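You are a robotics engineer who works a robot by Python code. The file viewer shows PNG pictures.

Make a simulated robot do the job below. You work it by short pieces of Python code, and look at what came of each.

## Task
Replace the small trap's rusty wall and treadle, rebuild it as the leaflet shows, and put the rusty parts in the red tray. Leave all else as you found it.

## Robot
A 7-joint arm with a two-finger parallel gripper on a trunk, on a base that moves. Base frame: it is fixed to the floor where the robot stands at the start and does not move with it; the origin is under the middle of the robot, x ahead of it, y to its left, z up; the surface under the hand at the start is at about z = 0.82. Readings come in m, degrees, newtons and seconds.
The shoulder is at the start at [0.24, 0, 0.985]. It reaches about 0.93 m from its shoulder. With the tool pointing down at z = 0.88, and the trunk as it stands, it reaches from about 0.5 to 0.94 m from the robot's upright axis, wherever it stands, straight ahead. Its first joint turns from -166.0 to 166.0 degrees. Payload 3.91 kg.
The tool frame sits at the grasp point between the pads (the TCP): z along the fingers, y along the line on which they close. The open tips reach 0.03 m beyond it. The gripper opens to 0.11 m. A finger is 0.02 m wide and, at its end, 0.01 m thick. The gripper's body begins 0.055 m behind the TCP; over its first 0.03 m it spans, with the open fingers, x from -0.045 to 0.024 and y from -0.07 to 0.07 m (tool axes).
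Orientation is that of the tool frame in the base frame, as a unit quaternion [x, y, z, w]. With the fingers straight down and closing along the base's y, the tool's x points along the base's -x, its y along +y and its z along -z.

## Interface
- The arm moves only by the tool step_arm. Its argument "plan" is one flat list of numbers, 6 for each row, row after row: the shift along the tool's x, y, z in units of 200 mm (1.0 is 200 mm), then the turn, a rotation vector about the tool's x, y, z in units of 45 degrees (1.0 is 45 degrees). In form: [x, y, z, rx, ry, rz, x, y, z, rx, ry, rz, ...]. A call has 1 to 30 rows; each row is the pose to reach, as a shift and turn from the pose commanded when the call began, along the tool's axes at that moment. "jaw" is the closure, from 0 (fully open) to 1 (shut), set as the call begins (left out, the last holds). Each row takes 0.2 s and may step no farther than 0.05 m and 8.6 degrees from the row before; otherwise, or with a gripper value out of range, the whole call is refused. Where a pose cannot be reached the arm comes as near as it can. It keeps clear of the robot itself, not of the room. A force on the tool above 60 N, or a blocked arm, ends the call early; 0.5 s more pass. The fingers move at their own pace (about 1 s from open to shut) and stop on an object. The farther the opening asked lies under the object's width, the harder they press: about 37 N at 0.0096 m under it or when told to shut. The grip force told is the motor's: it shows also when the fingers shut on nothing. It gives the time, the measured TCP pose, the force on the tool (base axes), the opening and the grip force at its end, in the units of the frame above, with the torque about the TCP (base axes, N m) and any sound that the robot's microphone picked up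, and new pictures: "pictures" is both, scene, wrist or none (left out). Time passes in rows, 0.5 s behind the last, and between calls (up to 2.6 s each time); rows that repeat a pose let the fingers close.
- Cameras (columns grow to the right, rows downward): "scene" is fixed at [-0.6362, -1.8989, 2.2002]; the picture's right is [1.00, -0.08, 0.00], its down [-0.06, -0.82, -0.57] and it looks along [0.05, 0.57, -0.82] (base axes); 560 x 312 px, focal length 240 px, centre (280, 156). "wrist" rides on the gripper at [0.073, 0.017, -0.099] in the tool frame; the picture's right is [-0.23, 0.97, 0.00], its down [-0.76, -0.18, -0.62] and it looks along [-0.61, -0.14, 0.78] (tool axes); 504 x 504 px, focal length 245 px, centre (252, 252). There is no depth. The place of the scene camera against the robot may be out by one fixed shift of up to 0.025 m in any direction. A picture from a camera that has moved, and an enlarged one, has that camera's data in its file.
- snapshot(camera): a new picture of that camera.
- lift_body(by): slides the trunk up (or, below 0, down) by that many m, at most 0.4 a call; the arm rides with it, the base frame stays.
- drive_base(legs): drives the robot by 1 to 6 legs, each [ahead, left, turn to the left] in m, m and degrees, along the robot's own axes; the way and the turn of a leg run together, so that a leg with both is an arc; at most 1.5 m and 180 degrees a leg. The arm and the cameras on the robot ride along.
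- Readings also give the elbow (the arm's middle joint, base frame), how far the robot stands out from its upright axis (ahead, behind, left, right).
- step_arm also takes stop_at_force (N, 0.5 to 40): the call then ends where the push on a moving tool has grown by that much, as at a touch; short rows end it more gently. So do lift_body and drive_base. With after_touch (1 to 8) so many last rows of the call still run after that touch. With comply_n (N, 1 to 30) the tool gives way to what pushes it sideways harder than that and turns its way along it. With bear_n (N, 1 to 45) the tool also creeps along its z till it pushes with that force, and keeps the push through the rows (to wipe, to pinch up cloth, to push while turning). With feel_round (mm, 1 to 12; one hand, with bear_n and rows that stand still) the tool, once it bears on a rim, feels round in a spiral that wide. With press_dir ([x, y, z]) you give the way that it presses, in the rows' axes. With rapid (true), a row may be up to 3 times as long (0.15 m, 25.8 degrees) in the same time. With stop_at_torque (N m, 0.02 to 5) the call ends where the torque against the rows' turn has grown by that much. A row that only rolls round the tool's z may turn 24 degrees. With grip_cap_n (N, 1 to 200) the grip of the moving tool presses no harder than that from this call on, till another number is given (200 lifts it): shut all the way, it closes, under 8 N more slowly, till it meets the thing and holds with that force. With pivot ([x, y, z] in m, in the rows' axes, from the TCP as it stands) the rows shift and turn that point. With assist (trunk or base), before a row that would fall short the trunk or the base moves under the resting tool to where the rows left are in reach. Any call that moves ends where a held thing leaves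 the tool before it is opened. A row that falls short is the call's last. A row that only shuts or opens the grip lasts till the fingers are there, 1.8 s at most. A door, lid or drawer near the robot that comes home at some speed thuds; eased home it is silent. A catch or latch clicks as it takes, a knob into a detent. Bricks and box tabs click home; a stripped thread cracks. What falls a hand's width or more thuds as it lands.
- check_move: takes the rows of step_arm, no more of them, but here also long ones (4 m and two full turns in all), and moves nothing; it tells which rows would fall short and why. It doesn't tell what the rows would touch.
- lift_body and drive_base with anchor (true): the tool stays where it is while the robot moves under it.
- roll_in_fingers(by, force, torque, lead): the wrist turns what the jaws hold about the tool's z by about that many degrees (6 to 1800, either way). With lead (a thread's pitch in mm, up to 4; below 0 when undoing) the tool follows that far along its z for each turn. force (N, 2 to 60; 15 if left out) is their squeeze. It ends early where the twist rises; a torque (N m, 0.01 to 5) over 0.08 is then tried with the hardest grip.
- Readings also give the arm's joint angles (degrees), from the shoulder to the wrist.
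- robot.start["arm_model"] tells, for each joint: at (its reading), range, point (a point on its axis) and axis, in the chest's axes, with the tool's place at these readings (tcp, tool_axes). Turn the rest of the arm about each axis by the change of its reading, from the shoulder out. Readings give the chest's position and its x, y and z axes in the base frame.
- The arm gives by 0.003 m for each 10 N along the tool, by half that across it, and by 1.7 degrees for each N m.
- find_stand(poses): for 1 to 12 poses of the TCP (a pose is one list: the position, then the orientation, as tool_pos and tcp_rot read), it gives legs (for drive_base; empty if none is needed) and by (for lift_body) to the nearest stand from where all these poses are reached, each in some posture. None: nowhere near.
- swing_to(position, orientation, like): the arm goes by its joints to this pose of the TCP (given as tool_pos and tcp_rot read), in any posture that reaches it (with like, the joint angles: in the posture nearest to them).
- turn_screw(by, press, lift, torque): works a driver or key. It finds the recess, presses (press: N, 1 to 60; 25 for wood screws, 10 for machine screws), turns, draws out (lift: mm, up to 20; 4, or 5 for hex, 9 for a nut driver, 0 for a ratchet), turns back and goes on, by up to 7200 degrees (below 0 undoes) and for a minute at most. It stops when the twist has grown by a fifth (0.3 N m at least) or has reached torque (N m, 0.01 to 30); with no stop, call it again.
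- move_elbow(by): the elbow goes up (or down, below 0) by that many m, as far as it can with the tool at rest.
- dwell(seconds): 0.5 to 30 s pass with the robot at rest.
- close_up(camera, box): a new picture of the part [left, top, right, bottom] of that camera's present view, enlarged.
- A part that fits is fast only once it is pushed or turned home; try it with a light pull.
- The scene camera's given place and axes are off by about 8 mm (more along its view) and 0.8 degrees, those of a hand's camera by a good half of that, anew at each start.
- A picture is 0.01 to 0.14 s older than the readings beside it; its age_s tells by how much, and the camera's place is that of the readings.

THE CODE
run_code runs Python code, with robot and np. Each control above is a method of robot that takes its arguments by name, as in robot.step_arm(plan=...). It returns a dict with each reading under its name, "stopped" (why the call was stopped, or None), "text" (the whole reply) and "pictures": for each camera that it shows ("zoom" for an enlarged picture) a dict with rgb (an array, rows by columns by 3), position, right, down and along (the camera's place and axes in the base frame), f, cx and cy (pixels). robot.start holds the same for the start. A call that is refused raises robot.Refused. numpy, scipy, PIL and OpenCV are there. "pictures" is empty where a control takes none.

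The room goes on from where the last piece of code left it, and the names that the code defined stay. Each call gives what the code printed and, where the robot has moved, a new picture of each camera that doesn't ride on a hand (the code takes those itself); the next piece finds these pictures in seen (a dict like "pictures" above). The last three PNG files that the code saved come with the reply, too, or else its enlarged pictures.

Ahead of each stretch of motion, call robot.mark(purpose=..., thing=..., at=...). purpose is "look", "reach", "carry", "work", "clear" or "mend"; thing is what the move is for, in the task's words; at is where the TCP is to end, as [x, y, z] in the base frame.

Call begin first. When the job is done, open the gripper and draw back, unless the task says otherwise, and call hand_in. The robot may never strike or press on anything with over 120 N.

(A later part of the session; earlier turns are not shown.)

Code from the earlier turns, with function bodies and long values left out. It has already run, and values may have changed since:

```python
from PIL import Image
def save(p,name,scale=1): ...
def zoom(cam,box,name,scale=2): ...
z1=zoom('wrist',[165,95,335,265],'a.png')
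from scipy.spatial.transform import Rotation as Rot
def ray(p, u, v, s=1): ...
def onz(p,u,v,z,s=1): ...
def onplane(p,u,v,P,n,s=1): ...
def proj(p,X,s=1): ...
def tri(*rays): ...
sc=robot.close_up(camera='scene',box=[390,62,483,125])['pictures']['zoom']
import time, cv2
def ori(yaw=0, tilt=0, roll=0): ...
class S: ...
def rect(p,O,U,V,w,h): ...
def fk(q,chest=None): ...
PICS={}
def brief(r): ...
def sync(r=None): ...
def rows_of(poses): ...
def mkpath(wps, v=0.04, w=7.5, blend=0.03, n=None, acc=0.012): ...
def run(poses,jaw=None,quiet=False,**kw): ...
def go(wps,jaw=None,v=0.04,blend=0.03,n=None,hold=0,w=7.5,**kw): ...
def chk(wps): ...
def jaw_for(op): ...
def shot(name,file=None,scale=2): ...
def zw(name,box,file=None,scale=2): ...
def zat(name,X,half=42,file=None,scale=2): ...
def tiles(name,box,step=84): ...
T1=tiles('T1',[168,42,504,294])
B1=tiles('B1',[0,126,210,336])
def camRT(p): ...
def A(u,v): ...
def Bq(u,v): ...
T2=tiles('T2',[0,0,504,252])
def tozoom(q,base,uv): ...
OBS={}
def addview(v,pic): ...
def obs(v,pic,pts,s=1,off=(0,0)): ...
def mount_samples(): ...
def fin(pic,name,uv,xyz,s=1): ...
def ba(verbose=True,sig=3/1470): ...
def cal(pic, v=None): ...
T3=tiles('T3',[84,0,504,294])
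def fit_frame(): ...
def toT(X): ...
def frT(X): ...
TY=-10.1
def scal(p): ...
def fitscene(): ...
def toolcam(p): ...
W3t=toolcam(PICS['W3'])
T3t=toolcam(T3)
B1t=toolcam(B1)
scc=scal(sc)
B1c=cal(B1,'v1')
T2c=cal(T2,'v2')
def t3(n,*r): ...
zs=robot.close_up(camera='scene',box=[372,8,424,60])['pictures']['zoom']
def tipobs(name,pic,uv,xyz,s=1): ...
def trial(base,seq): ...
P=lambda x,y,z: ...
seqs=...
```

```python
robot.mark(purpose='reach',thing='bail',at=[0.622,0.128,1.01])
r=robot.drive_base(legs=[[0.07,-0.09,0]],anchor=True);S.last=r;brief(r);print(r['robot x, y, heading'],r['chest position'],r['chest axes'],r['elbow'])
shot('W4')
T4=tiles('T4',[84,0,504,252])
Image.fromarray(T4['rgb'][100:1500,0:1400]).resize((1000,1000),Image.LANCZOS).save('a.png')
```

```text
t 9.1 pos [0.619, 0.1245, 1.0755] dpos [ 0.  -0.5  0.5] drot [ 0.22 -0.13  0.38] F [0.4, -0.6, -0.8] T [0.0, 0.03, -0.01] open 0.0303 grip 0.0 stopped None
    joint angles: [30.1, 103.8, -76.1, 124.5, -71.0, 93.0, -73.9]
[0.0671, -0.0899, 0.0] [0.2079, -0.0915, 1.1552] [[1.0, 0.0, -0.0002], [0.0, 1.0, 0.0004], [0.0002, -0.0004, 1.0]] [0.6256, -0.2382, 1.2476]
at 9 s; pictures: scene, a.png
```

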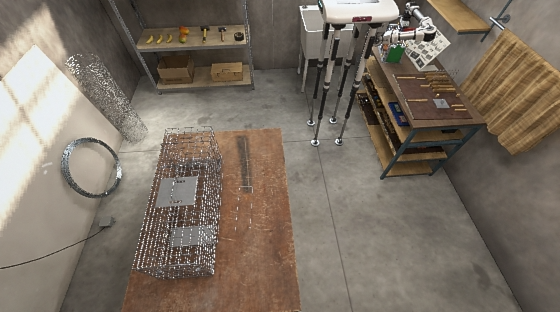

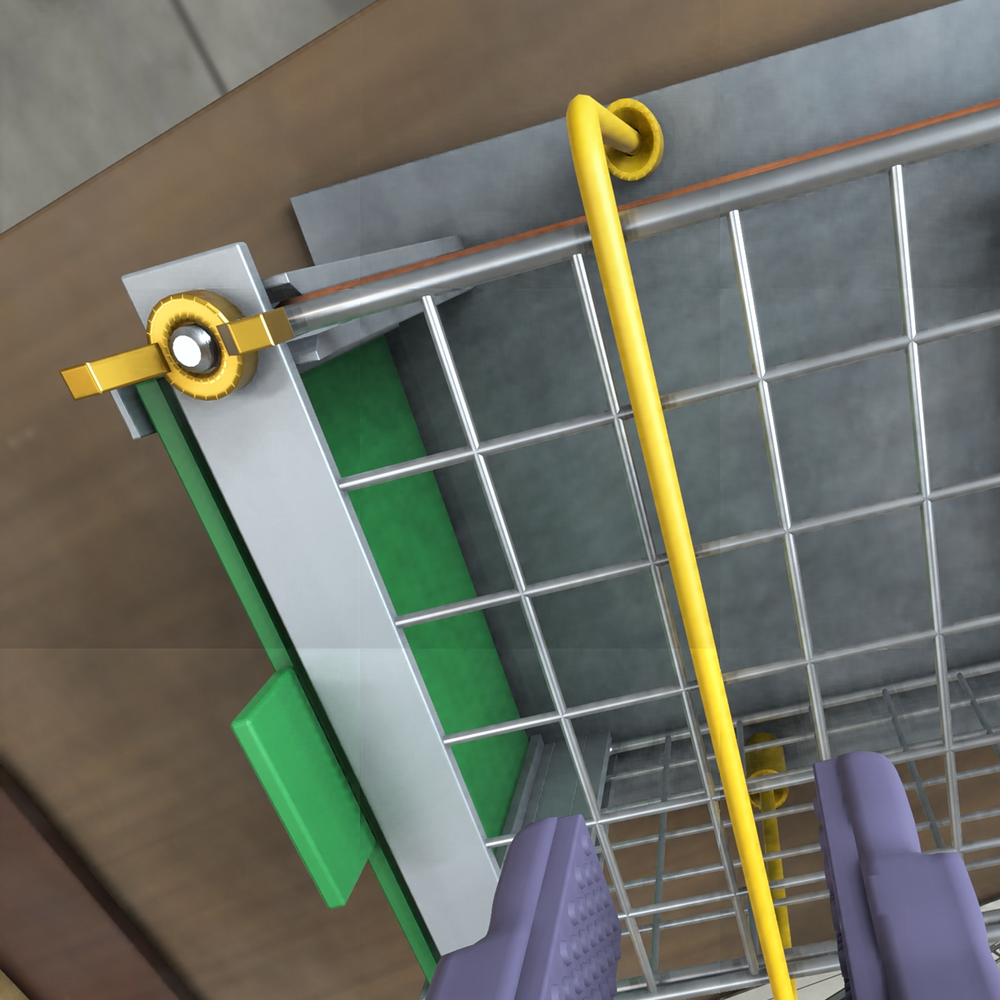

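```python
def gray(p):
    if 'g' not in p: p['g']=cv2.cvtColor(p['rgb'],cv2.COLOR_RGB2GRAY).astype(np.float32)
    return p['g']
def track(src,dst,v,names=None,half=22,search=30,thr=0.75,show=True):
    sv=src['view'];sc_=cal(src);dc=cal(dst,v if v in S.C else '_');out={}
    for k in (names or [k for k in OBS if sv in OBS[k] and k in S.X]):
        X=S.X[k];a,b=OBS[k][sv];Xs=onz(sc_,a*src['f']+src['cx'],b*src['f']+src['cy'],X[2])
        if (Xs-dc['position'])@dc['along']<0.02: continue
        u,w=proj(dc,Xs);H,Wd=dst['rgb'].shape[:2];m=half+search
        if not(m<u<Wd-m-1 and m<w<H-m-1): continue
        gu,gv=np.meshgrid(np.arange(-half,half+1)+u,np.arange(-half,half+1)+w)
        d=dc['along']+((gu-dc['cx'])/dc['f'])[...,None]*dc['right']+((gv-dc['cy'])/dc['f'])[...,None]*dc['down']
        Pw=dc['position']+d*((X[2]-dc['position'][2])/d[...,2])[...,None]
        uv=proj(sc_,Pw).astype(np.float32)-0.5
        if uv.min()<0 or uv[...,0].max()>src['rgb'].shape[1] or uv[...,1].max()>src['rgb'].shape[0]: continue
        tp=cv2.remap(gray(src),uv[...,0],uv[...,1],cv2.INTER_LINEAR)
        ui,wi=int(u),int(w);res=cv2.matchTemplate(gray(dst)[wi-m:wi+m+1,ui-m:ui+m+1],tp,cv2.TM_CCOEFF_NORMED)
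        _,mx,_,(x,y)=cv2.minMaxLoc(res)
        if mx>thr and 0<x<2*search and 0<y<2*search:
            dx=0.5*(res[y,x-1]-res[y,x+1])/(res[y,x-1]-2*mx+res[y,x+1]);dy=0.5*(res[y-1,x]-res[y+1,x])/(res[y-1,x]-2*mx+res[y+1,x])
            out[k]=(ui+0.5+x-search+dx,wi+0.5+y-search+dy)
            if show: print(k,round(mx,2),np.round(np.array(out[k])-[u,w],0),end='; ')
    print();obs(v,dst,out);return out
_=track(T3,T4,'v4')
ba()
X=S.X;print(toT(S.C['v4'][2])*1000,(S.C['v4'][3]*ori(TY).inv()).as_rotvec(degrees=True))
```

```text
stud_nr 0.99 [3. 2.]; basec 0.99 [0. 1.]; strip_a 1.0 [3. 2.]; strip_b 1.0 [3. 3.]; m11 0.99 [2. 2.]; m12 0.97 [1. 3.]; m13 0.99 [1. 4.]; m21 0.98 [1. 2.]; m22 0.94 [1. 3.]; m23 0.98 [0. 3.]; m31 0.99 [0. 1.]; m33 0.96 [-0.  2.]; m41 0.78 [-1.  1.]; tab1 0.99 [1. 1.]; tab2 0.99 [0. 1.]; midb1 0.91 [-10.  14.]; m44 0.93 [-2.  2.]; plate_fr 0.98 [-3.  2.]; plate_nr 0.99 [-1.  6.]; cap1 0.98 [12. -3.]; plate_fl 0.98 [-7.  3.]; tray_nr 0.99 [-6.  3.]; tube_n 0.99 [0. 3.]; wingA_nr 0.99 [3. 2.]; wingB_nr 0.98 [3. 2.]; hand1 0.9 [1. 5.]; brk_a 0.99 [-1.  5.]; 
mount [ 0.0725  0.0163 -0.0995] [-0.5443  0.1904  0.0365] cost 30.728927958898925 154
v0 tool-read [ 0.6015 -0.1212 -0.5047] [ 0.04 -0.02 -0.06] tool-cmd [ 0.6 -0.1 -0.5] [-0.19  0.1  -0.06]
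v1 tool-read [0.4749 0.3236 0.6592] [ 0.04  0.01 -0.03] tool-cmd [0.5 0.3 0.7] [ 0.04  0.01 -0.03]
v2 tool-read [-0.5221  1.4838  0.1214] [-0.01  0.01 -0.04] tool-cmd [-0.3 -1.   0.6] [-0.18  0.13 -0.32]
v3 tool-read [-0.2932 -0.2946 -1.0973] [-0.23  0.05 -0.07] tool-cmd [1.  1.5 1.4] [ 0.22 -0.1   0.43]
v4 tool-read [-0.5348 -0.123   0.1716] [0.04 0.09 0.05] tool-cmd [-0.5 -0.6  0.7] [ 0.26 -0.04  0.43]
bad [('m43', 'v0', [-4.0, 3.0]), ('midb1', 'v4', [5.0, -5.0]), ('midt1', 'v1', [5.0, -0.0]), ('cap1', 'v2', [1.0, -8.0]), ('cap1', 'v4', [-7.0, 5.0])]
[  -2.4472 -129.2482 1075.6716] [ 0.2625 -0.0422  0.6278]
at 9 s; pictures: none, as the robot has not moved
```

```python
def usefit(v): S.p=S.C[v][2].copy();S.R=S.C[v][3]
usefit('v4')
tb=frT([-0.0005,-0.1284,1.0085])
robot.mark(purpose='reach',thing='bail',at=list(tb))
go([(tb+[0,0,0.009],ori(TY))],jaw=jaw_for(0.018),v=0.025,pictures='none')
r=go([(tb+[0,0,-0.004],ori(TY))],n=6,stop_at_force=2.0)
print(toT(r['tool_pos']))
zat('g1',tb+[0,0,-0.03],42,'a.png')
```

```text
t 10.3 pos [0.6198, 0.1266, 1.0179] dpos [-0.7  1.7  0.4] drot [ 0.23 -0.02  0.12] F [-0.9, 0.3, -0.5] T [-0.01, 0.0, 0.0] open 0.0185 grip 0.0 stopped None
    joint angles: [29.7, 100.1, -83.7, 126.8, -78.2, 88.6, -72.5]
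    joints allow a turn about the tool's z of: [250.0, -100.0]
t 12.1 pos [0.6194, 0.1248, 1.0062] dpos [-1.1 -0.1  1.7] drot [ 0.22 -0.13  0.12] F [-0.8, -0.6, -0.6] T [0.02, 0.0, 0.0] open 0.0185 grip 0.0 stopped stopped in row 6: the force on the tool changed by as much as was asked; the commanded pose now lies on the row's line, as far along as the tool got
    joint angles: [29.8, 99.5, -85.1, 127.3, -79.6, 87.8, -72.3]
    joints allow a turn about the tool's z of: [250.0, -100.0]
    stopped in row 6: the force on the tool changed by as much as was asked; the commanded pose now lies on the row's line, as far along as the tool got
[-0.0016 -0.1287  1.0062]
at 12 s; pictures: scene, a.png
```

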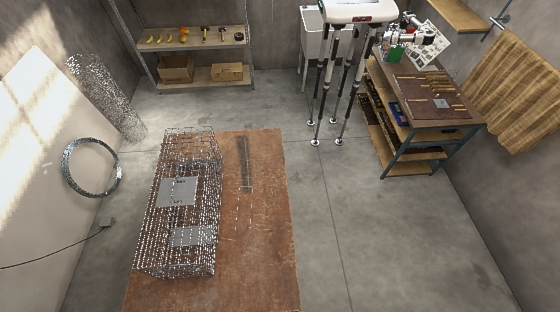

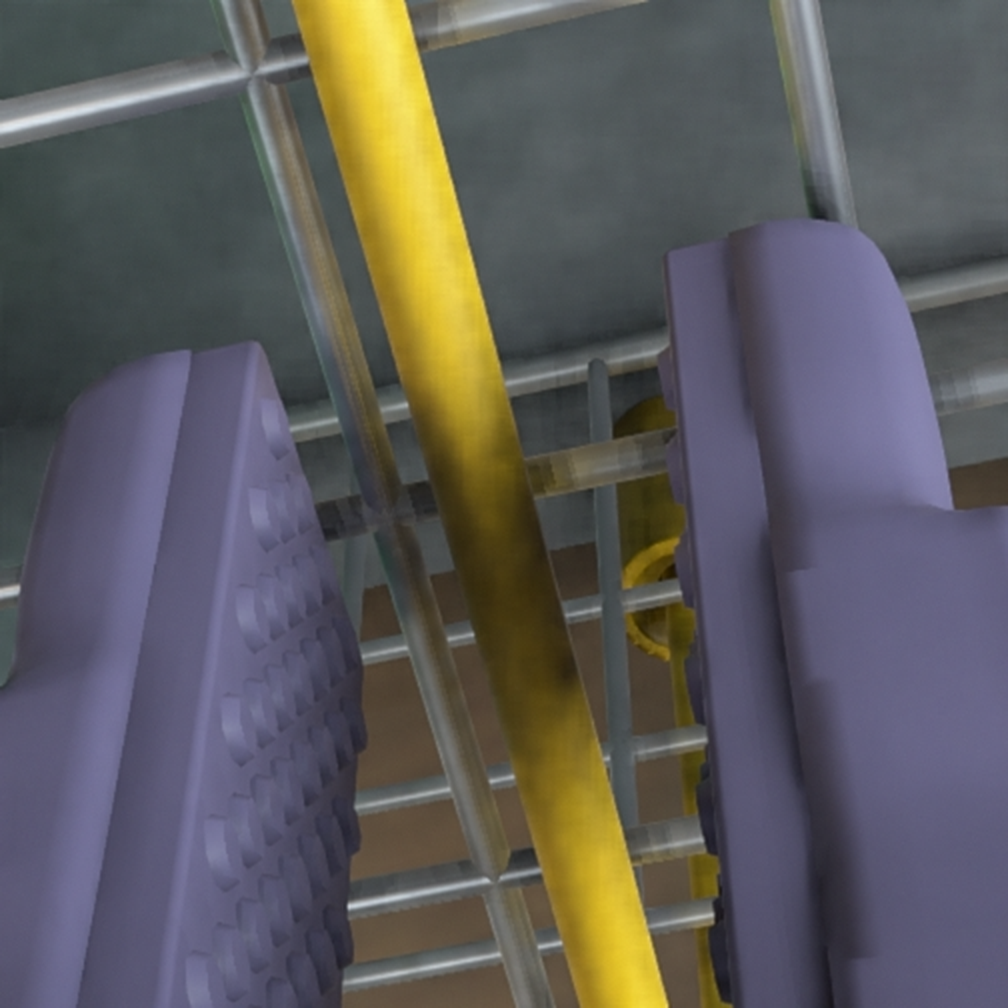

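```python
robot.mark(purpose='work',thing='bail',at=list(S.p+[0,0,0.04]))
run([(S.p.copy(),S.R)],jaw=1.0)
BAIL_GRIP=(S.p.copy(),S.R)
g2=zat('g2',tb+[0,0,-0.03],42)
tubeA=zat('g2t',S.X['tube_n'],42)
r=go([(S.p+[0,0,0.012],S.R)],n=4,stop_at_force=15)
shot('W5','a.png')
```

```text
t 13.1 pos [0.6194, 0.1253, 1.0065] dpos [0.  0.5 0.3] drot [-0.22  0.13  0.  ] F [-0.7, -3.5, 0.7] T [-0.04, 0.04, 0.01] open 0.0034 grip 36.8 stopped None
    mean force: [-0.3, -1.27, 0.2]
    joint angles: [29.7, 99.6, -85.2, 127.2, -79.5, 88.1, -72.2]
    joints allow a turn about the tool's z of: [250.0, -100.0]
t 14.2 pos [0.6199, 0.1249, 1.0196] dpos [0.5 0.1 1.4] drot [-0.11  0.01 -0.  ] F [-0.1, -0.1, -1.3] T [-0.02, -0.06, -0.01] open 0.0034 grip 37.0 stopped None
    joint angles: [29.8, 100.3, -83.6, 126.9, -78.0, 88.8, -72.5]
    joints allow a turn about the tool's z of: [250.0, -100.0]
    heard: pop
at 14 s; pictures: scene, a.png
```

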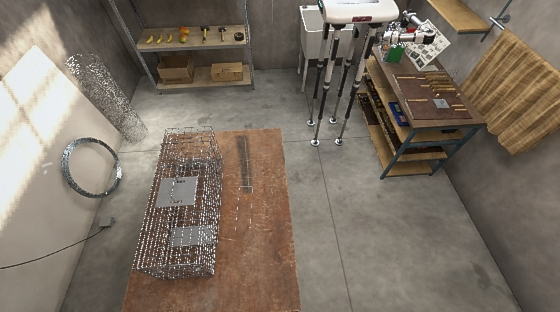

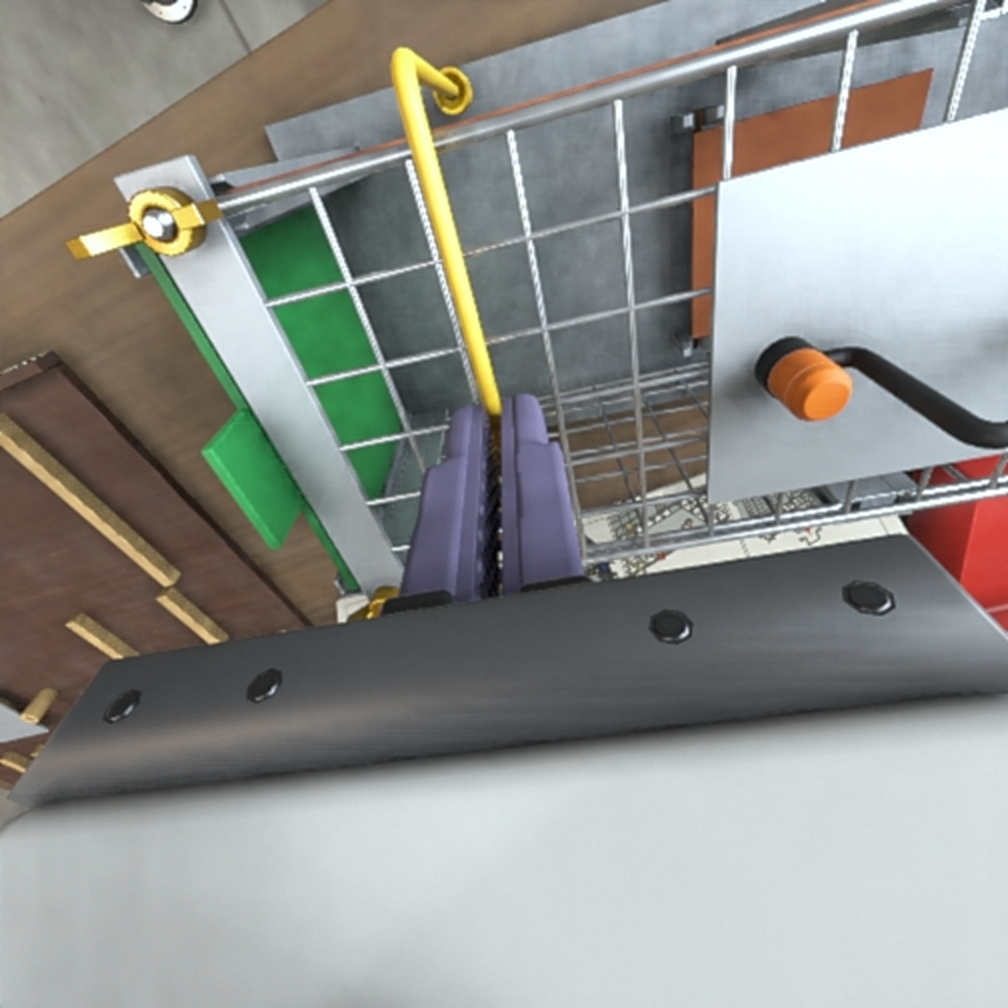

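```python
T5=tiles('T5',[168,0,420,168])
p0=S.p.copy()
slot1=np.array([0.9065,-0.1925,0])
robot.mark(purpose='carry',thing='bail',at=[0.9065,-0.1925,1.012])
wps=[(np.array([p0[0],p0[1],1.215]),S.R,0.03),(np.array([0.72,-0.16,1.215]),ori(-3.5)),(np.array([0.9065,-0.1925,1.12]),ori(-3.5)),(np.array([0.9065,-0.1925,1.062]),ori(-3.5),0.02)]
chk(wps)
go(wps,blend=[0.02,0.08,0.03])
shot('W6','a.png')
```

```text
every row is in reach
t 19.6 pos [0.907, -0.1913, 1.0632] dpos [0.5 1.2 1.2] drot [-0.23  0.01 -0.4 ] F [-0.1, 0.0, -0.2] T [0.01, -0.02, 0.0] open 0.0034 grip 37.4 stopped None
    joint angles: [46.9, 98.1, -83.2, 73.9, -84.3, 98.9, -148.2]
    joints allow a turn about the tool's z of: [330.0, -20.0]
at 20 s; pictures: scene, a.png
```

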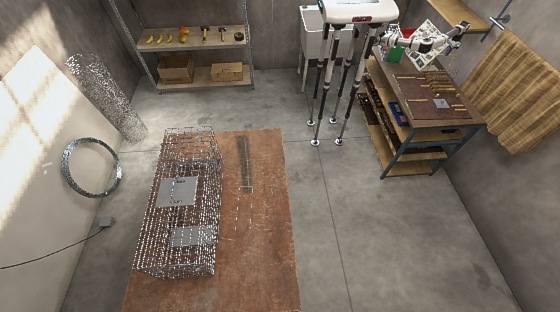

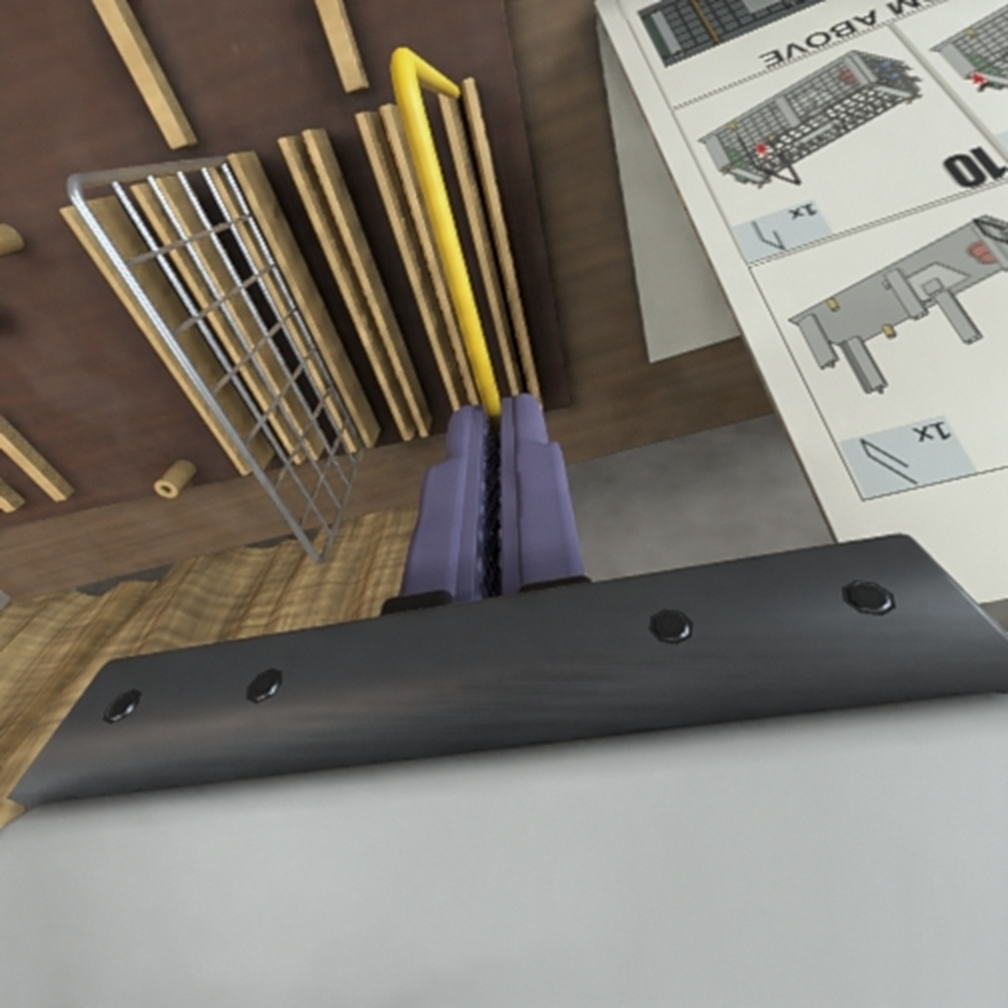

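```python
T6=tiles('T6',[0,0,336,336])
Image.fromarray(T6['rgb'][100:1400,950:1750]).save('a.png')
Image.fromarray(T6['rgb'][350:1750,100:1350]).save('b.png')
```

```text
at 20 s; pictures: a.png, b.png
```

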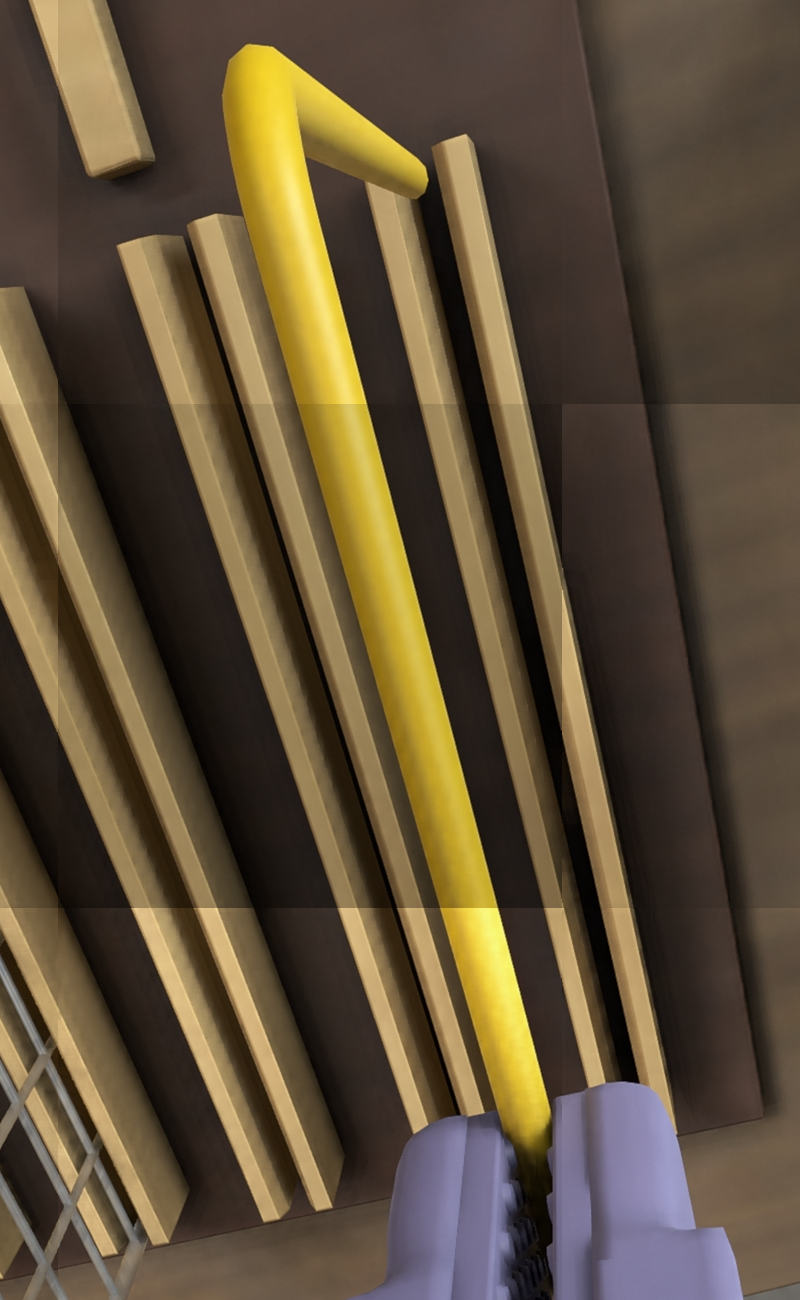

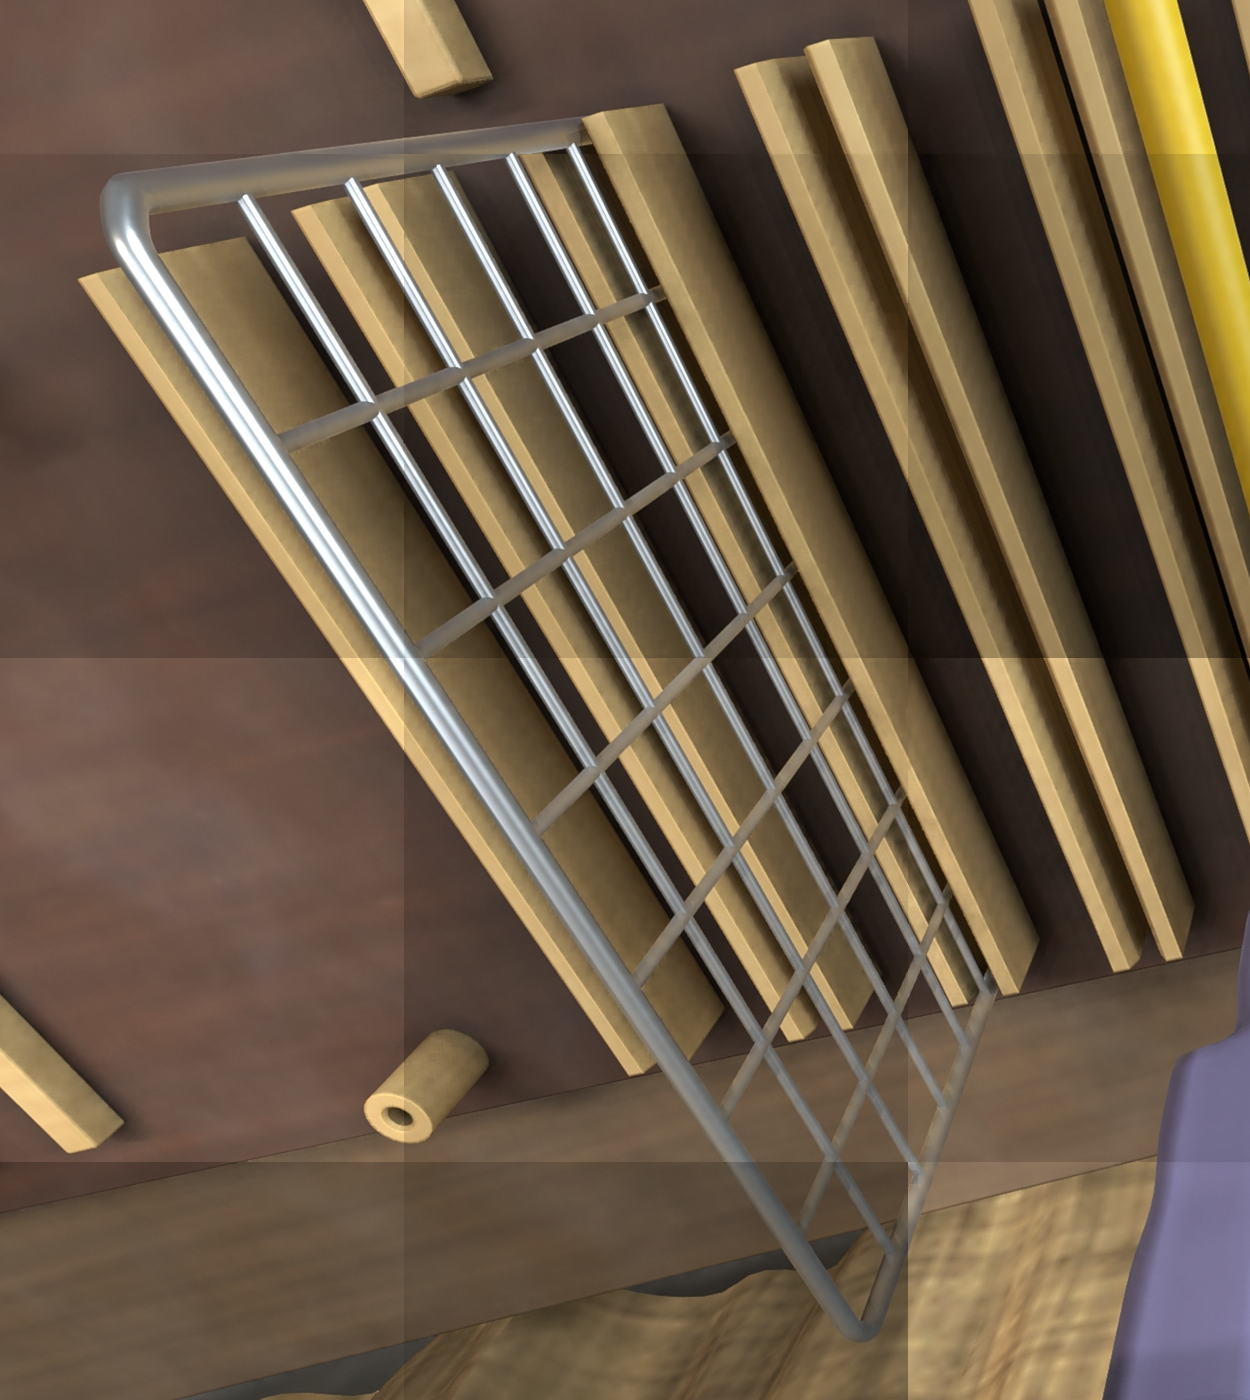

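```python
obs('v6',T6,dict(w1=(270,447),w2=(407,660),w3=(527,838),w4=(627,990),w5=(716,1122),w6=(797,1237),tube2=(398,1117),s3a=(735,70),s4b=(583,118),s3af=(1116,972),s4bf=(1003,995),r4_c=(419,97)),1,(100,350))
obs('v6',T6,dict(s2a=(118,245),s2af=(264,1221),r3_c=(89,178)),1,(950,100))
obs('v2',T2,dict(w1=(103,937),w2=(180,974),w3=(249,1009),w4=(314,1041),w5=(374,1071),w6=(428,1098),tube2=(178,941),s3a=(199,569),s4b=(119,583),s3af=(584,866),s4bf=(521,878),s2a=(316,545),s2af=(674,850),r4_c=(8,550)),1,(0,400))
ba()
for k in 'w1 w2 w3 w4 w5 w6 tube2 s2a s2af s3a s3af s4b s4bf r3_c r4_c'.split(): print(k,S.X[k])
c=cal(T6);zr=S.X['s2a'][2]
print('slot1 right rail inner top edge',onz(c,950+432,100+148,zr),onz(c,950+636,100+1082,zr))
print('slot1 left rail inner top edge',onz(c,950+384,100+200,zr),onz(c,950+599,100+1084,zr))
t=toolcam(T6)
tip=onz(t,950+412,100+181,0.0265+0.157);cor=onz(t,950+258,100+85,0.0265);print('tool: tip',tip,'corner',cor,'bar',onz(t,950+485,100+950,0.0265))
tp,tR=S.C['v6'][2:]
print('tip world',tp+tR.apply(tip),'far',tp+tR.apply(tip-[0.17,0,0]))
```

```text
mount [ 0.0726  0.0164 -0.0994] [-0.5154  0.1609  0.0335] cost 57.61877337265136 184
v0 tool-read [ 0.6388 -0.145  -0.5114] [ 0.04 -0.02 -0.06] tool-cmd [ 0.6 -0.1 -0.5] [-0.19  0.1  -0.06]
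v1 tool-read [0.4316 0.3659 0.6661] [ 0.04  0.01 -0.03] tool-cmd [0.4 0.4 0.7] [ 0.04  0.01 -0.03]
v2 tool-read [-0.5902  1.5098  0.1568] [-0.01 -0.01 -0.03] tool-cmd [-0.4 -1.   0.7] [-0.17  0.11 -0.31]
v3 tool-read [-0.2419 -0.3153 -1.0765] [-0.23  0.05 -0.07] tool-cmd [1.1 1.5 1.4] [ 0.22 -0.1   0.42]
v4 tool-read [-0.4833 -0.1441  0.1922] [0.04 0.09 0.04] tool-cmd [-0.5 -0.6  0.7] [ 0.26 -0.05  0.42]
v6 tool-read [-0.1351 -0.156  -0.0855] [-0.15  0.15 -0.01] tool-cmd [0.4 1.  1.1] [-0.37  0.15 -0.4 ]
bad [('m43', 'v0', [-4.0, 3.0]), ('midb1', 'v4', [5.0, -5.0]), ('midt1', 'v1', [5.0, -0.0]), ('cap1', 'v2', [1.0, -8.0]), ('cap1', 'v4', [-6.0, 5.0]), ('s2af', 'v2', [-20.0, -7.0])]
w1 [ 0.8363 -0.308   0.9754]
w2 [ 0.8619 -0.3108  0.9745]
w3 [ 0.8874 -0.3126  0.9741]
w4 [ 0.9126 -0.3142  0.9742]
w5 [ 0.9376 -0.3152  0.9747]
w6 [ 0.9623 -0.3157  0.9752]
tube2 [ 0.976  -0.4842  0.8564]
s2a [ 0.8144 -0.2374  0.8545]
s2af [ 1.0132 -0.307   0.8125]
s3a [ 0.8119 -0.2795  0.8542]
s3af [ 0.9915 -0.2906  0.8546]
s4b [ 0.8099 -0.3085  0.8531]
s4bf [ 0.9889 -0.3193  0.8555]
r3_c [ 0.804  -0.2411  0.8399]
r4_c [ 0.7977 -0.3404  0.84  ]
slot1 right rail inner top edge [ 0.8181 -0.184   0.8545] [ 0.9829 -0.1953  0.8545]
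slot1 left rail inner top edge [ 0.8218 -0.1936  0.8545] [ 0.9809 -0.2034  0.8545]
tool: tip [ 0.0844 -0.      0.1835] corner [0.0845 0.0009 0.0265] bar [0.0269 0.0004 0.0265]
tip world [ 0.8222 -0.1869  0.8798] far [ 0.9918 -0.1985  0.8794]
at 20 s; pictures: none, as the robot has not moved
```

```python
OBS.pop('s2af');OBS['midb1'].pop('v4');OBS['cap1'].pop('v4');ba(False)
usefit('v6')
pb=S.p+[0,-0.0018,0]
go([(pb+[0,0,-0.02],S.R)],v=0.012,pictures='none')
r=go([(pb+[0,0,-0.058],S.R)],n=10,stop_at_force=3)
shot('W7','a.png')
```

```text
t 20.7 pos [0.9077, -0.1951, 1.0424] dpos [ 0.9 -1.8 -0.6] drot [ 0.15 -0.16  0.02] F [0.6, 1.2, -0.5] T [-0.05, -0.01, -0.01] open 0.0034 grip 36.6 stopped None
    joint angles: [47.5, 96.6, -84.3, 74.9, -85.3, 97.4, -148.1]
    joints allow a turn about the tool's z of: [320.0, -20.0]
t 23.1 pos [0.9066, -0.1934, 1.0126] dpos [-0.2 -0.1  7.6] drot [ 0.04 -0.04  0.14] F [0.5, 0.6, 0.7] T [-0.01, -0.03, 0.07] open 0.0034 grip 37.7 stopped stopped in row 9: the force on the tool changed by as much as was asked; the commanded pose now lies on the row's line, as far along as the tool got
    joint angles: [47.8, 94.4, -86.1, 76.1, -87.0, 95.0, -147.7]
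    joints allow a turn about the tool's z of: [320.0, -20.0]
    stopped in row 9: the force on the tool changed by as much as was asked; the commanded pose now lies on the row's line, as far along as the tool got
at 23 s; pictures: scene, a.png
```

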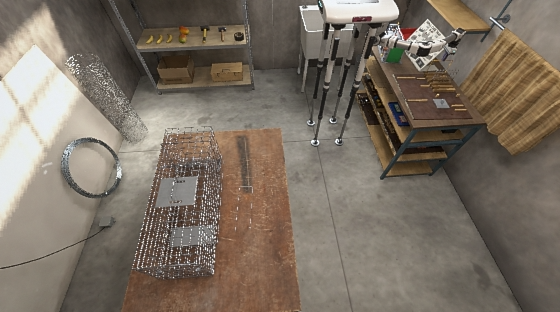

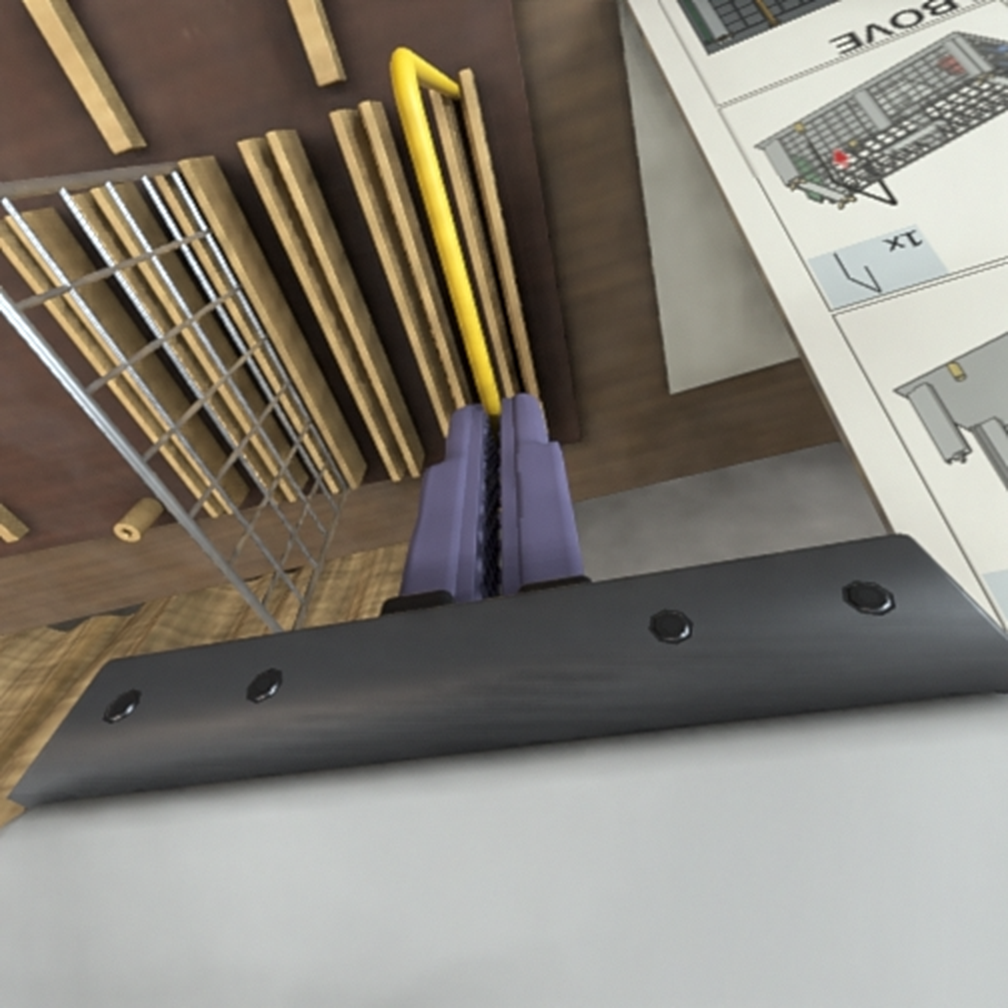

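```python
BAIL_PARK=(S.p.copy(),S.R)
robot.mark(purpose='clear',thing='bail',at=list(S.p+[0,0,0.06]))
run([(S.p.copy(),S.R)],jaw=jaw_for(0.026),pictures='none')
NUT={'FR':np.array([0.0715,-0.1937]),'NR':np.array([-0.0720,-0.1937]),'NL':np.array([-0.0715,0.1937]),'FL':np.array([0.0715,0.1937])}
pn=frT([*NUT['FR'],1.045])
robot.mark(purpose='reach',thing='wing nut',at=list(frT([*NUT['FR'],1.008])))
wps=[(S.p+[0,0,0.07],S.R),(np.array([0.76,-0.10,1.10]),ori(-50)),(pn+[0,0,0.04],ori(TY-90)),(pn,ori(TY-90),0.02)]
go(wps,blend=[0.03,0.08,0.02],w=8)
shot('W8','a.png')
zs=robot.close_up(camera='scene',box=[400,40,470,92])['pictures']['zoom'];save(zs,'b.png',1.6)
```

```text
t 23.9 pos [0.9066, -0.1934, 1.0126] dpos [0. 0. 0.] drot [0. 0. 0.] F [-0.3, 0.0, -0.6] T [0.01, 0.0, 0.0] open 0.0255 grip 0.0 stopped None
    mean force: [-0.02, -0.06, 0.34]
    joint angles: [47.8, 94.3, -86.1, 76.1, -87.0, 95.0, -147.6]
    joints allow a turn about the tool's z of: [320.0, -20.0]
t 28.0 pos [0.6788, 0.0481, 1.0453] dpos [-1.2  0.1  0.3] drot [ 0.16 -0.01  0.12] F [0.8, 0.7, -0.1] T [0.0, 0.01, -0.02] open 0.0255 grip 0.0 stopped None
    joint angles: [43.4, 108.5, -84.5, 122.8, -71.5, 84.2, -0.6]
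    joints allow a turn about the tool's z of: [180.0, -170.0]
at 28 s; pictures: scene, a.png, b.png
```

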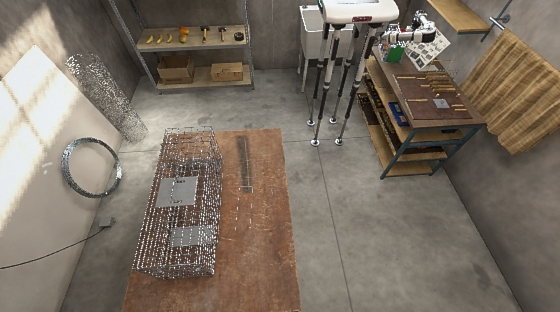

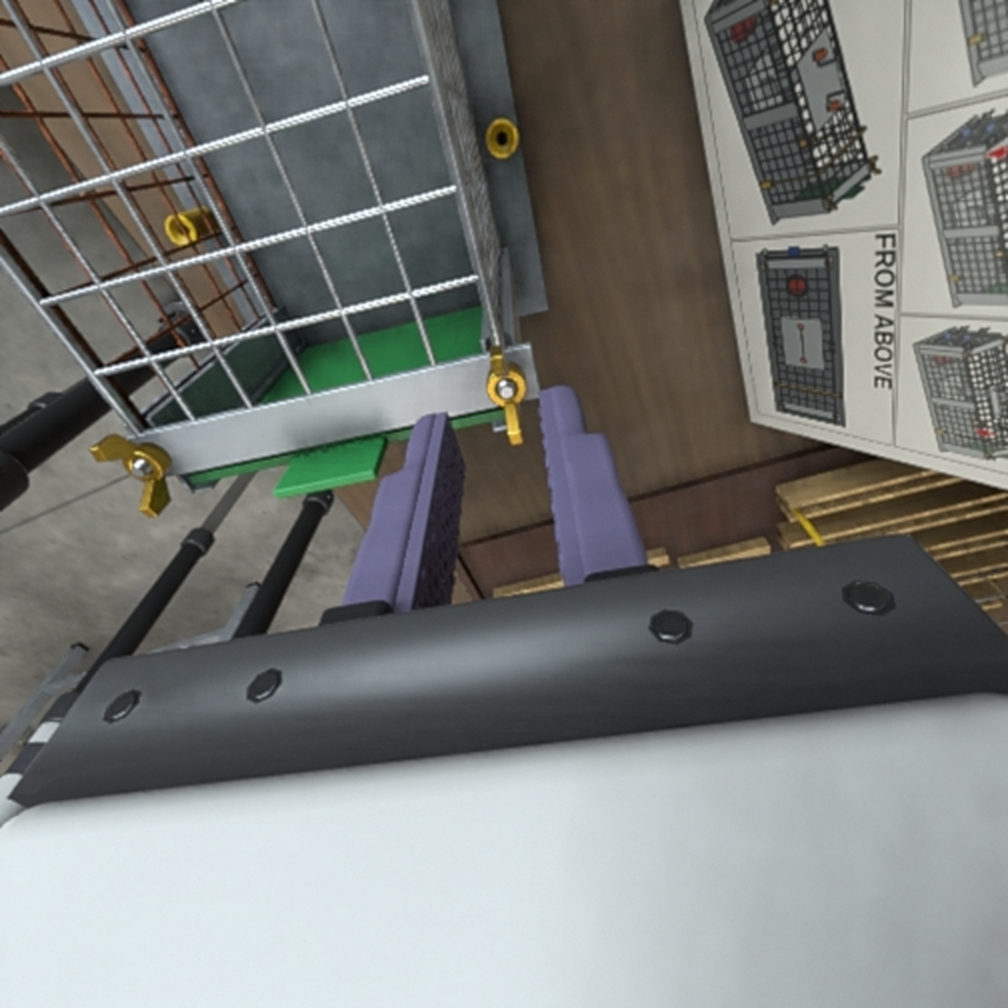

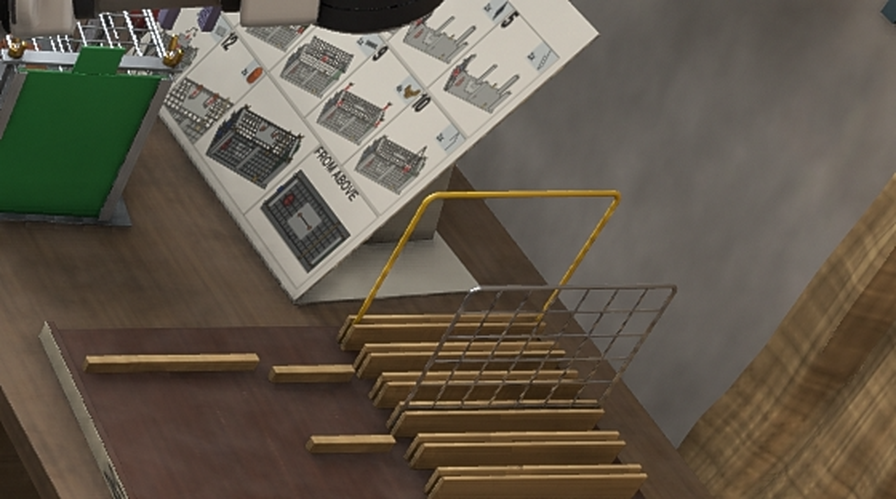

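```python
T8=tiles('T8',[0,0,420,252])
Image.fromarray(T8['rgb'][300:1512,200:1800]).save('a.png')
```

```text
at 28 s; pictures: a.png
```

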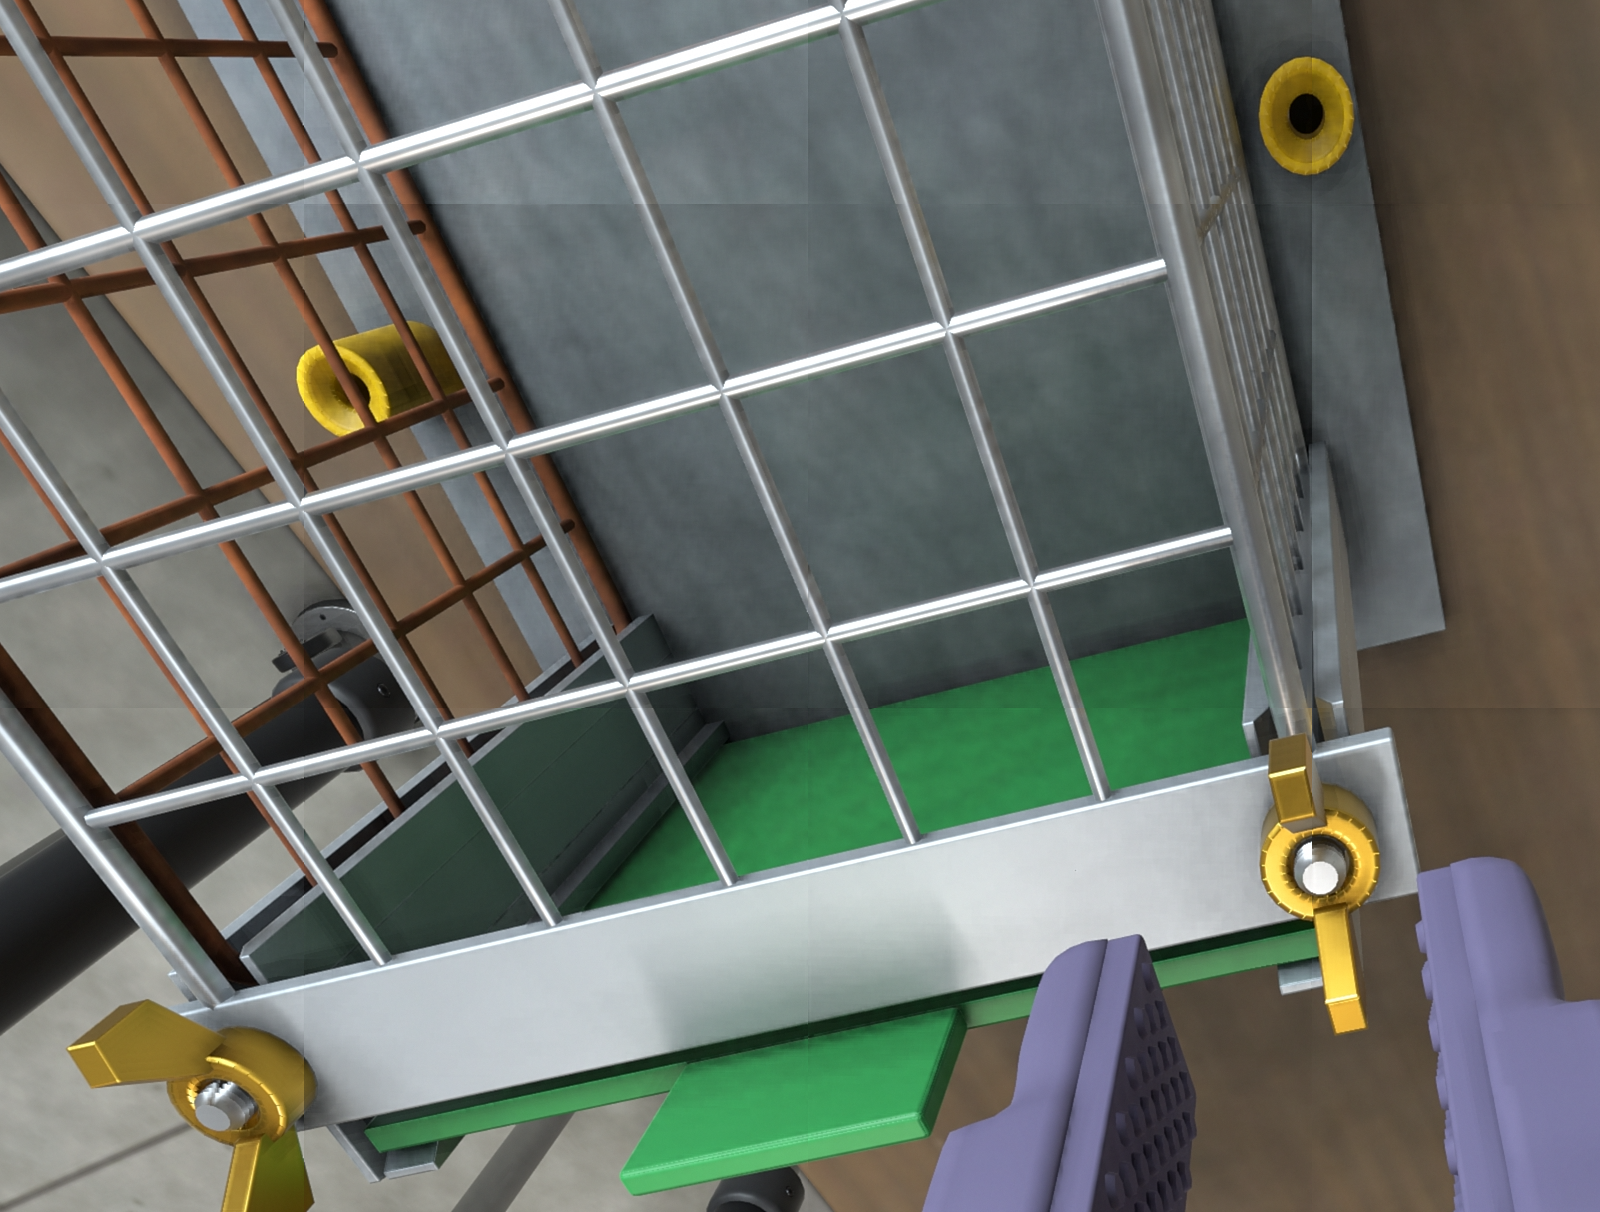

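```python
obs('v8',T8,dict(m11=(253,778),m21=(437,731),m31=(628,684),m41=(826,635),m51=(1032,585),m12=(103,559),m22=(301,504),m23=(135,232),m33=(360,162),m43=(596,90),m53=(843,15),stud_nr=(212,1111),stud_fr=(1320,878),tube_n=(342,387),tube_f=(1306,115),tab1=(630,1194),tab2=(925,1137),wingB_nr=(92,1064),wingA_fr=(1349,1016),wingB_fr=(1292,778)),1,(200,300))
obs('v8',PICS['W8'],dict(leaf_br=(751,421),leaf_i=(760,413)),2)
obs('v2',T2,dict(tube_f=(680,230),wingA_fr=(238,620),wingB_fr=(391,606)),1,(500,0)); obs('v3',T3,dict(tube_f=(1064,1051)),1,(0,150))
ba()
for k in ['stud_nr','stud_fr','m11','m13','m31','m51','m53','plate_nr','plate_fr','plate_fl','tube_n','tube_f','wingA_fr','wingB_fr','wingA_nr','wingB_nr','strip_a','strip_b']: print(k,(toT(S.X[k])*1000).round(1),end='; ')
print();c=cal(T8);tp,tR=S.C['v8'][2:]
print('tool',toT(tp)*1000,(tR*ori(TY-90).inv()).as_rotvec(degrees=True))
for uv in [(1260,864),(1379,864),(1392,729),(1420,893),(1296,868),(1345,868)]: print(uv,toT(onz(c,uv[0]+200,uv[1]+300,0.984))*1000)
```

```text
mount [ 0.0721  0.0166 -0.099 ] [-0.396   0.1982 -0.0263] cost 34.67223890701483 206
v0 tool-read [ 0.7179 -0.2396 -0.4133] [ 0.06 -0.05 -0.07] tool-cmd [ 0.7 -0.2 -0.4] [-0.17  0.07 -0.07]
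v1 tool-read [0.5022 0.524  0.7692] [ 0.06 -0.02 -0.05] tool-cmd [0.5 0.5 0.8] [ 0.06 -0.02 -0.05]
v2 tool-read [-0.7008  1.8418  0.1109] [ 0.   -0.03  0.  ] tool-cmd [-0.5 -0.7  0.6] [-0.17  0.1  -0.28]
v3 tool-read [-0.081  -0.3529 -1.0621] [-0.2   0.1  -0.11] tool-cmd [1.2 1.4 1.4] [ 0.24 -0.06  0.38]
v4 tool-read [-0.4314  0.0067  0.2966] [-0.02  0.08  0.01] tool-cmd [-0.4 -0.5  0.8] [ 0.2  -0.06  0.39]
v6 tool-read [-0.1459 -0.1638 -0.091 ] [-0.15  0.16 -0.03] tool-cmd [0.4 1.  1.1] [-0.38  0.16 -0.43]
v8 tool-read [-0.2484  0.519  -0.7512] [0.15 0.09 0.11] tool-cmd [-1.4  0.7 -0.5] [0.31 0.07 0.23]
bad [('m33', 'v0', [-5.0, 0.0]), ('m43', 'v0', [-6.0, 2.0]), ('midt1', 'v1', [6.0, -0.0]), ('cap1', 'v2', [1.0, -7.0]), ('wingB_fr', 'v2', [5.0, -3.0])]
stud_nr [ -71.7 -193.7  988.4]; stud_fr [  71.9 -194.2  986.5]; m11 [ -47.7 -158.9  976.4]; m13 [ -47.6 -109.7  976.4]; m31 [   0.3 -158.8  976.5]; m51 [  48.1 -158.9  976.3]; m53 [  48.  -109.7  976.4]; plate_nr [-49.7 -64.2 981.5]; plate_fr [ 49.7 -63.7 980.5]; plate_fl [ 49.6  65.8 980.7]; tube_n [ -85.4 -128.4  853.7]; tube_f [  86.  -128.5  853.1]; wingA_fr [  72.4 -207.5  996.3]; wingB_fr [  72.5 -179.   995.6]; wingA_nr [ -71.7 -206.9  998.2]; wingB_nr [ -72. -180.  997.]; strip_a [ -82.3 -203.3  977. ]; strip_b [ -82.2 -183.5  976.3]; 
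tool [  69.9935 -193.2951 1044.5488] [0.3118 0.0709 0.2343]
(1260, 864) [  65.33   -192.4484  984.    ]
(1379, 864) [  78.8383 -195.5661  984.    ]
(1392, 729) [  83.3219 -180.2875  984.    ]
(1420, 893) [  82.8438 -200.2572  984.    ]
(1296, 868) [  69.3006 -193.8782  984.    ]
(1345, 868) [  74.8729 -195.1644  984.    ]
at 28 s; pictures: none, as the robot has not moved
```

```python
NUT={'FR':np.array([0.072,-0.1941]),'NR':np.array([-0.072,-0.1938]),'NL':np.array([-0.072,0.194]),'FL':np.array([0.072,0.194])}
usefit('v8')
pg=frT([*NUT['FR'],1.009])
go([(pg,ori(TY-90))],v=0.015,pictures='none')
def tip_pic(name,file='a.png',half=36,scale=1.6):
    p=robot.snapshot(camera='wrist')['pictures']['wrist']
    u,v=proj(toolcam(p),[0,0,0.025]);return zw(name,[u-half,v-half,u+half,v+half],file,scale)
def draw(p,pts,file,scale=1.6,frame='tool'):
    q=toolcam(p) if frame=='tool' else cal(p)
    im=np.array(Image.fromarray(p['rgb']).resize((int(p['rgb'].shape[1]*scale),int(p['rgb'].shape[0]*scale)),Image.LANCZOS))
    for X in pts:
        X=np.array(X,float)
        uv=proj(q,X,scale)
        if X.ndim==1: cv2.drawMarker(im,tuple(int(round(a)) for a in uv),(255,0,0),cv2.MARKER_CROSS,14,1)
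        else: cv2.polylines(im,[np.round(uv*8).astype(np.int32)],False,(255,0,0),1,cv2.LINE_AA,3)
    Image.fromarray(im).save(file)
def circ(c,r): return np.array([[c[0]+r*np.cos(a),c[1]+r*np.sin(a),c[2]] for a in np.linspace(0,2*np.pi,41)])
p=tip_pic('n1',None)
draw(p,[[0,0,0.0215],circ([0,0,0.0245],0.007)],'a.png')
```

```text
t 29.3 pos [0.6826, 0.0457, 1.0098] dpos [ 2.2 -1.8  0.8] drot [-0.23  0.1   0.12] F [0.0, -0.2, -0.4] T [-0.03, 0.0, -0.05] open 0.0255 grip 0.2 stopped None
    joint angles: [42.7, 106.5, -89.2, 123.6, -75.7, 81.9, -0.1]
    joints allow a turn about the tool's z of: [170.0, -170.0]
at 29 s; pictures: scene, a.png
```

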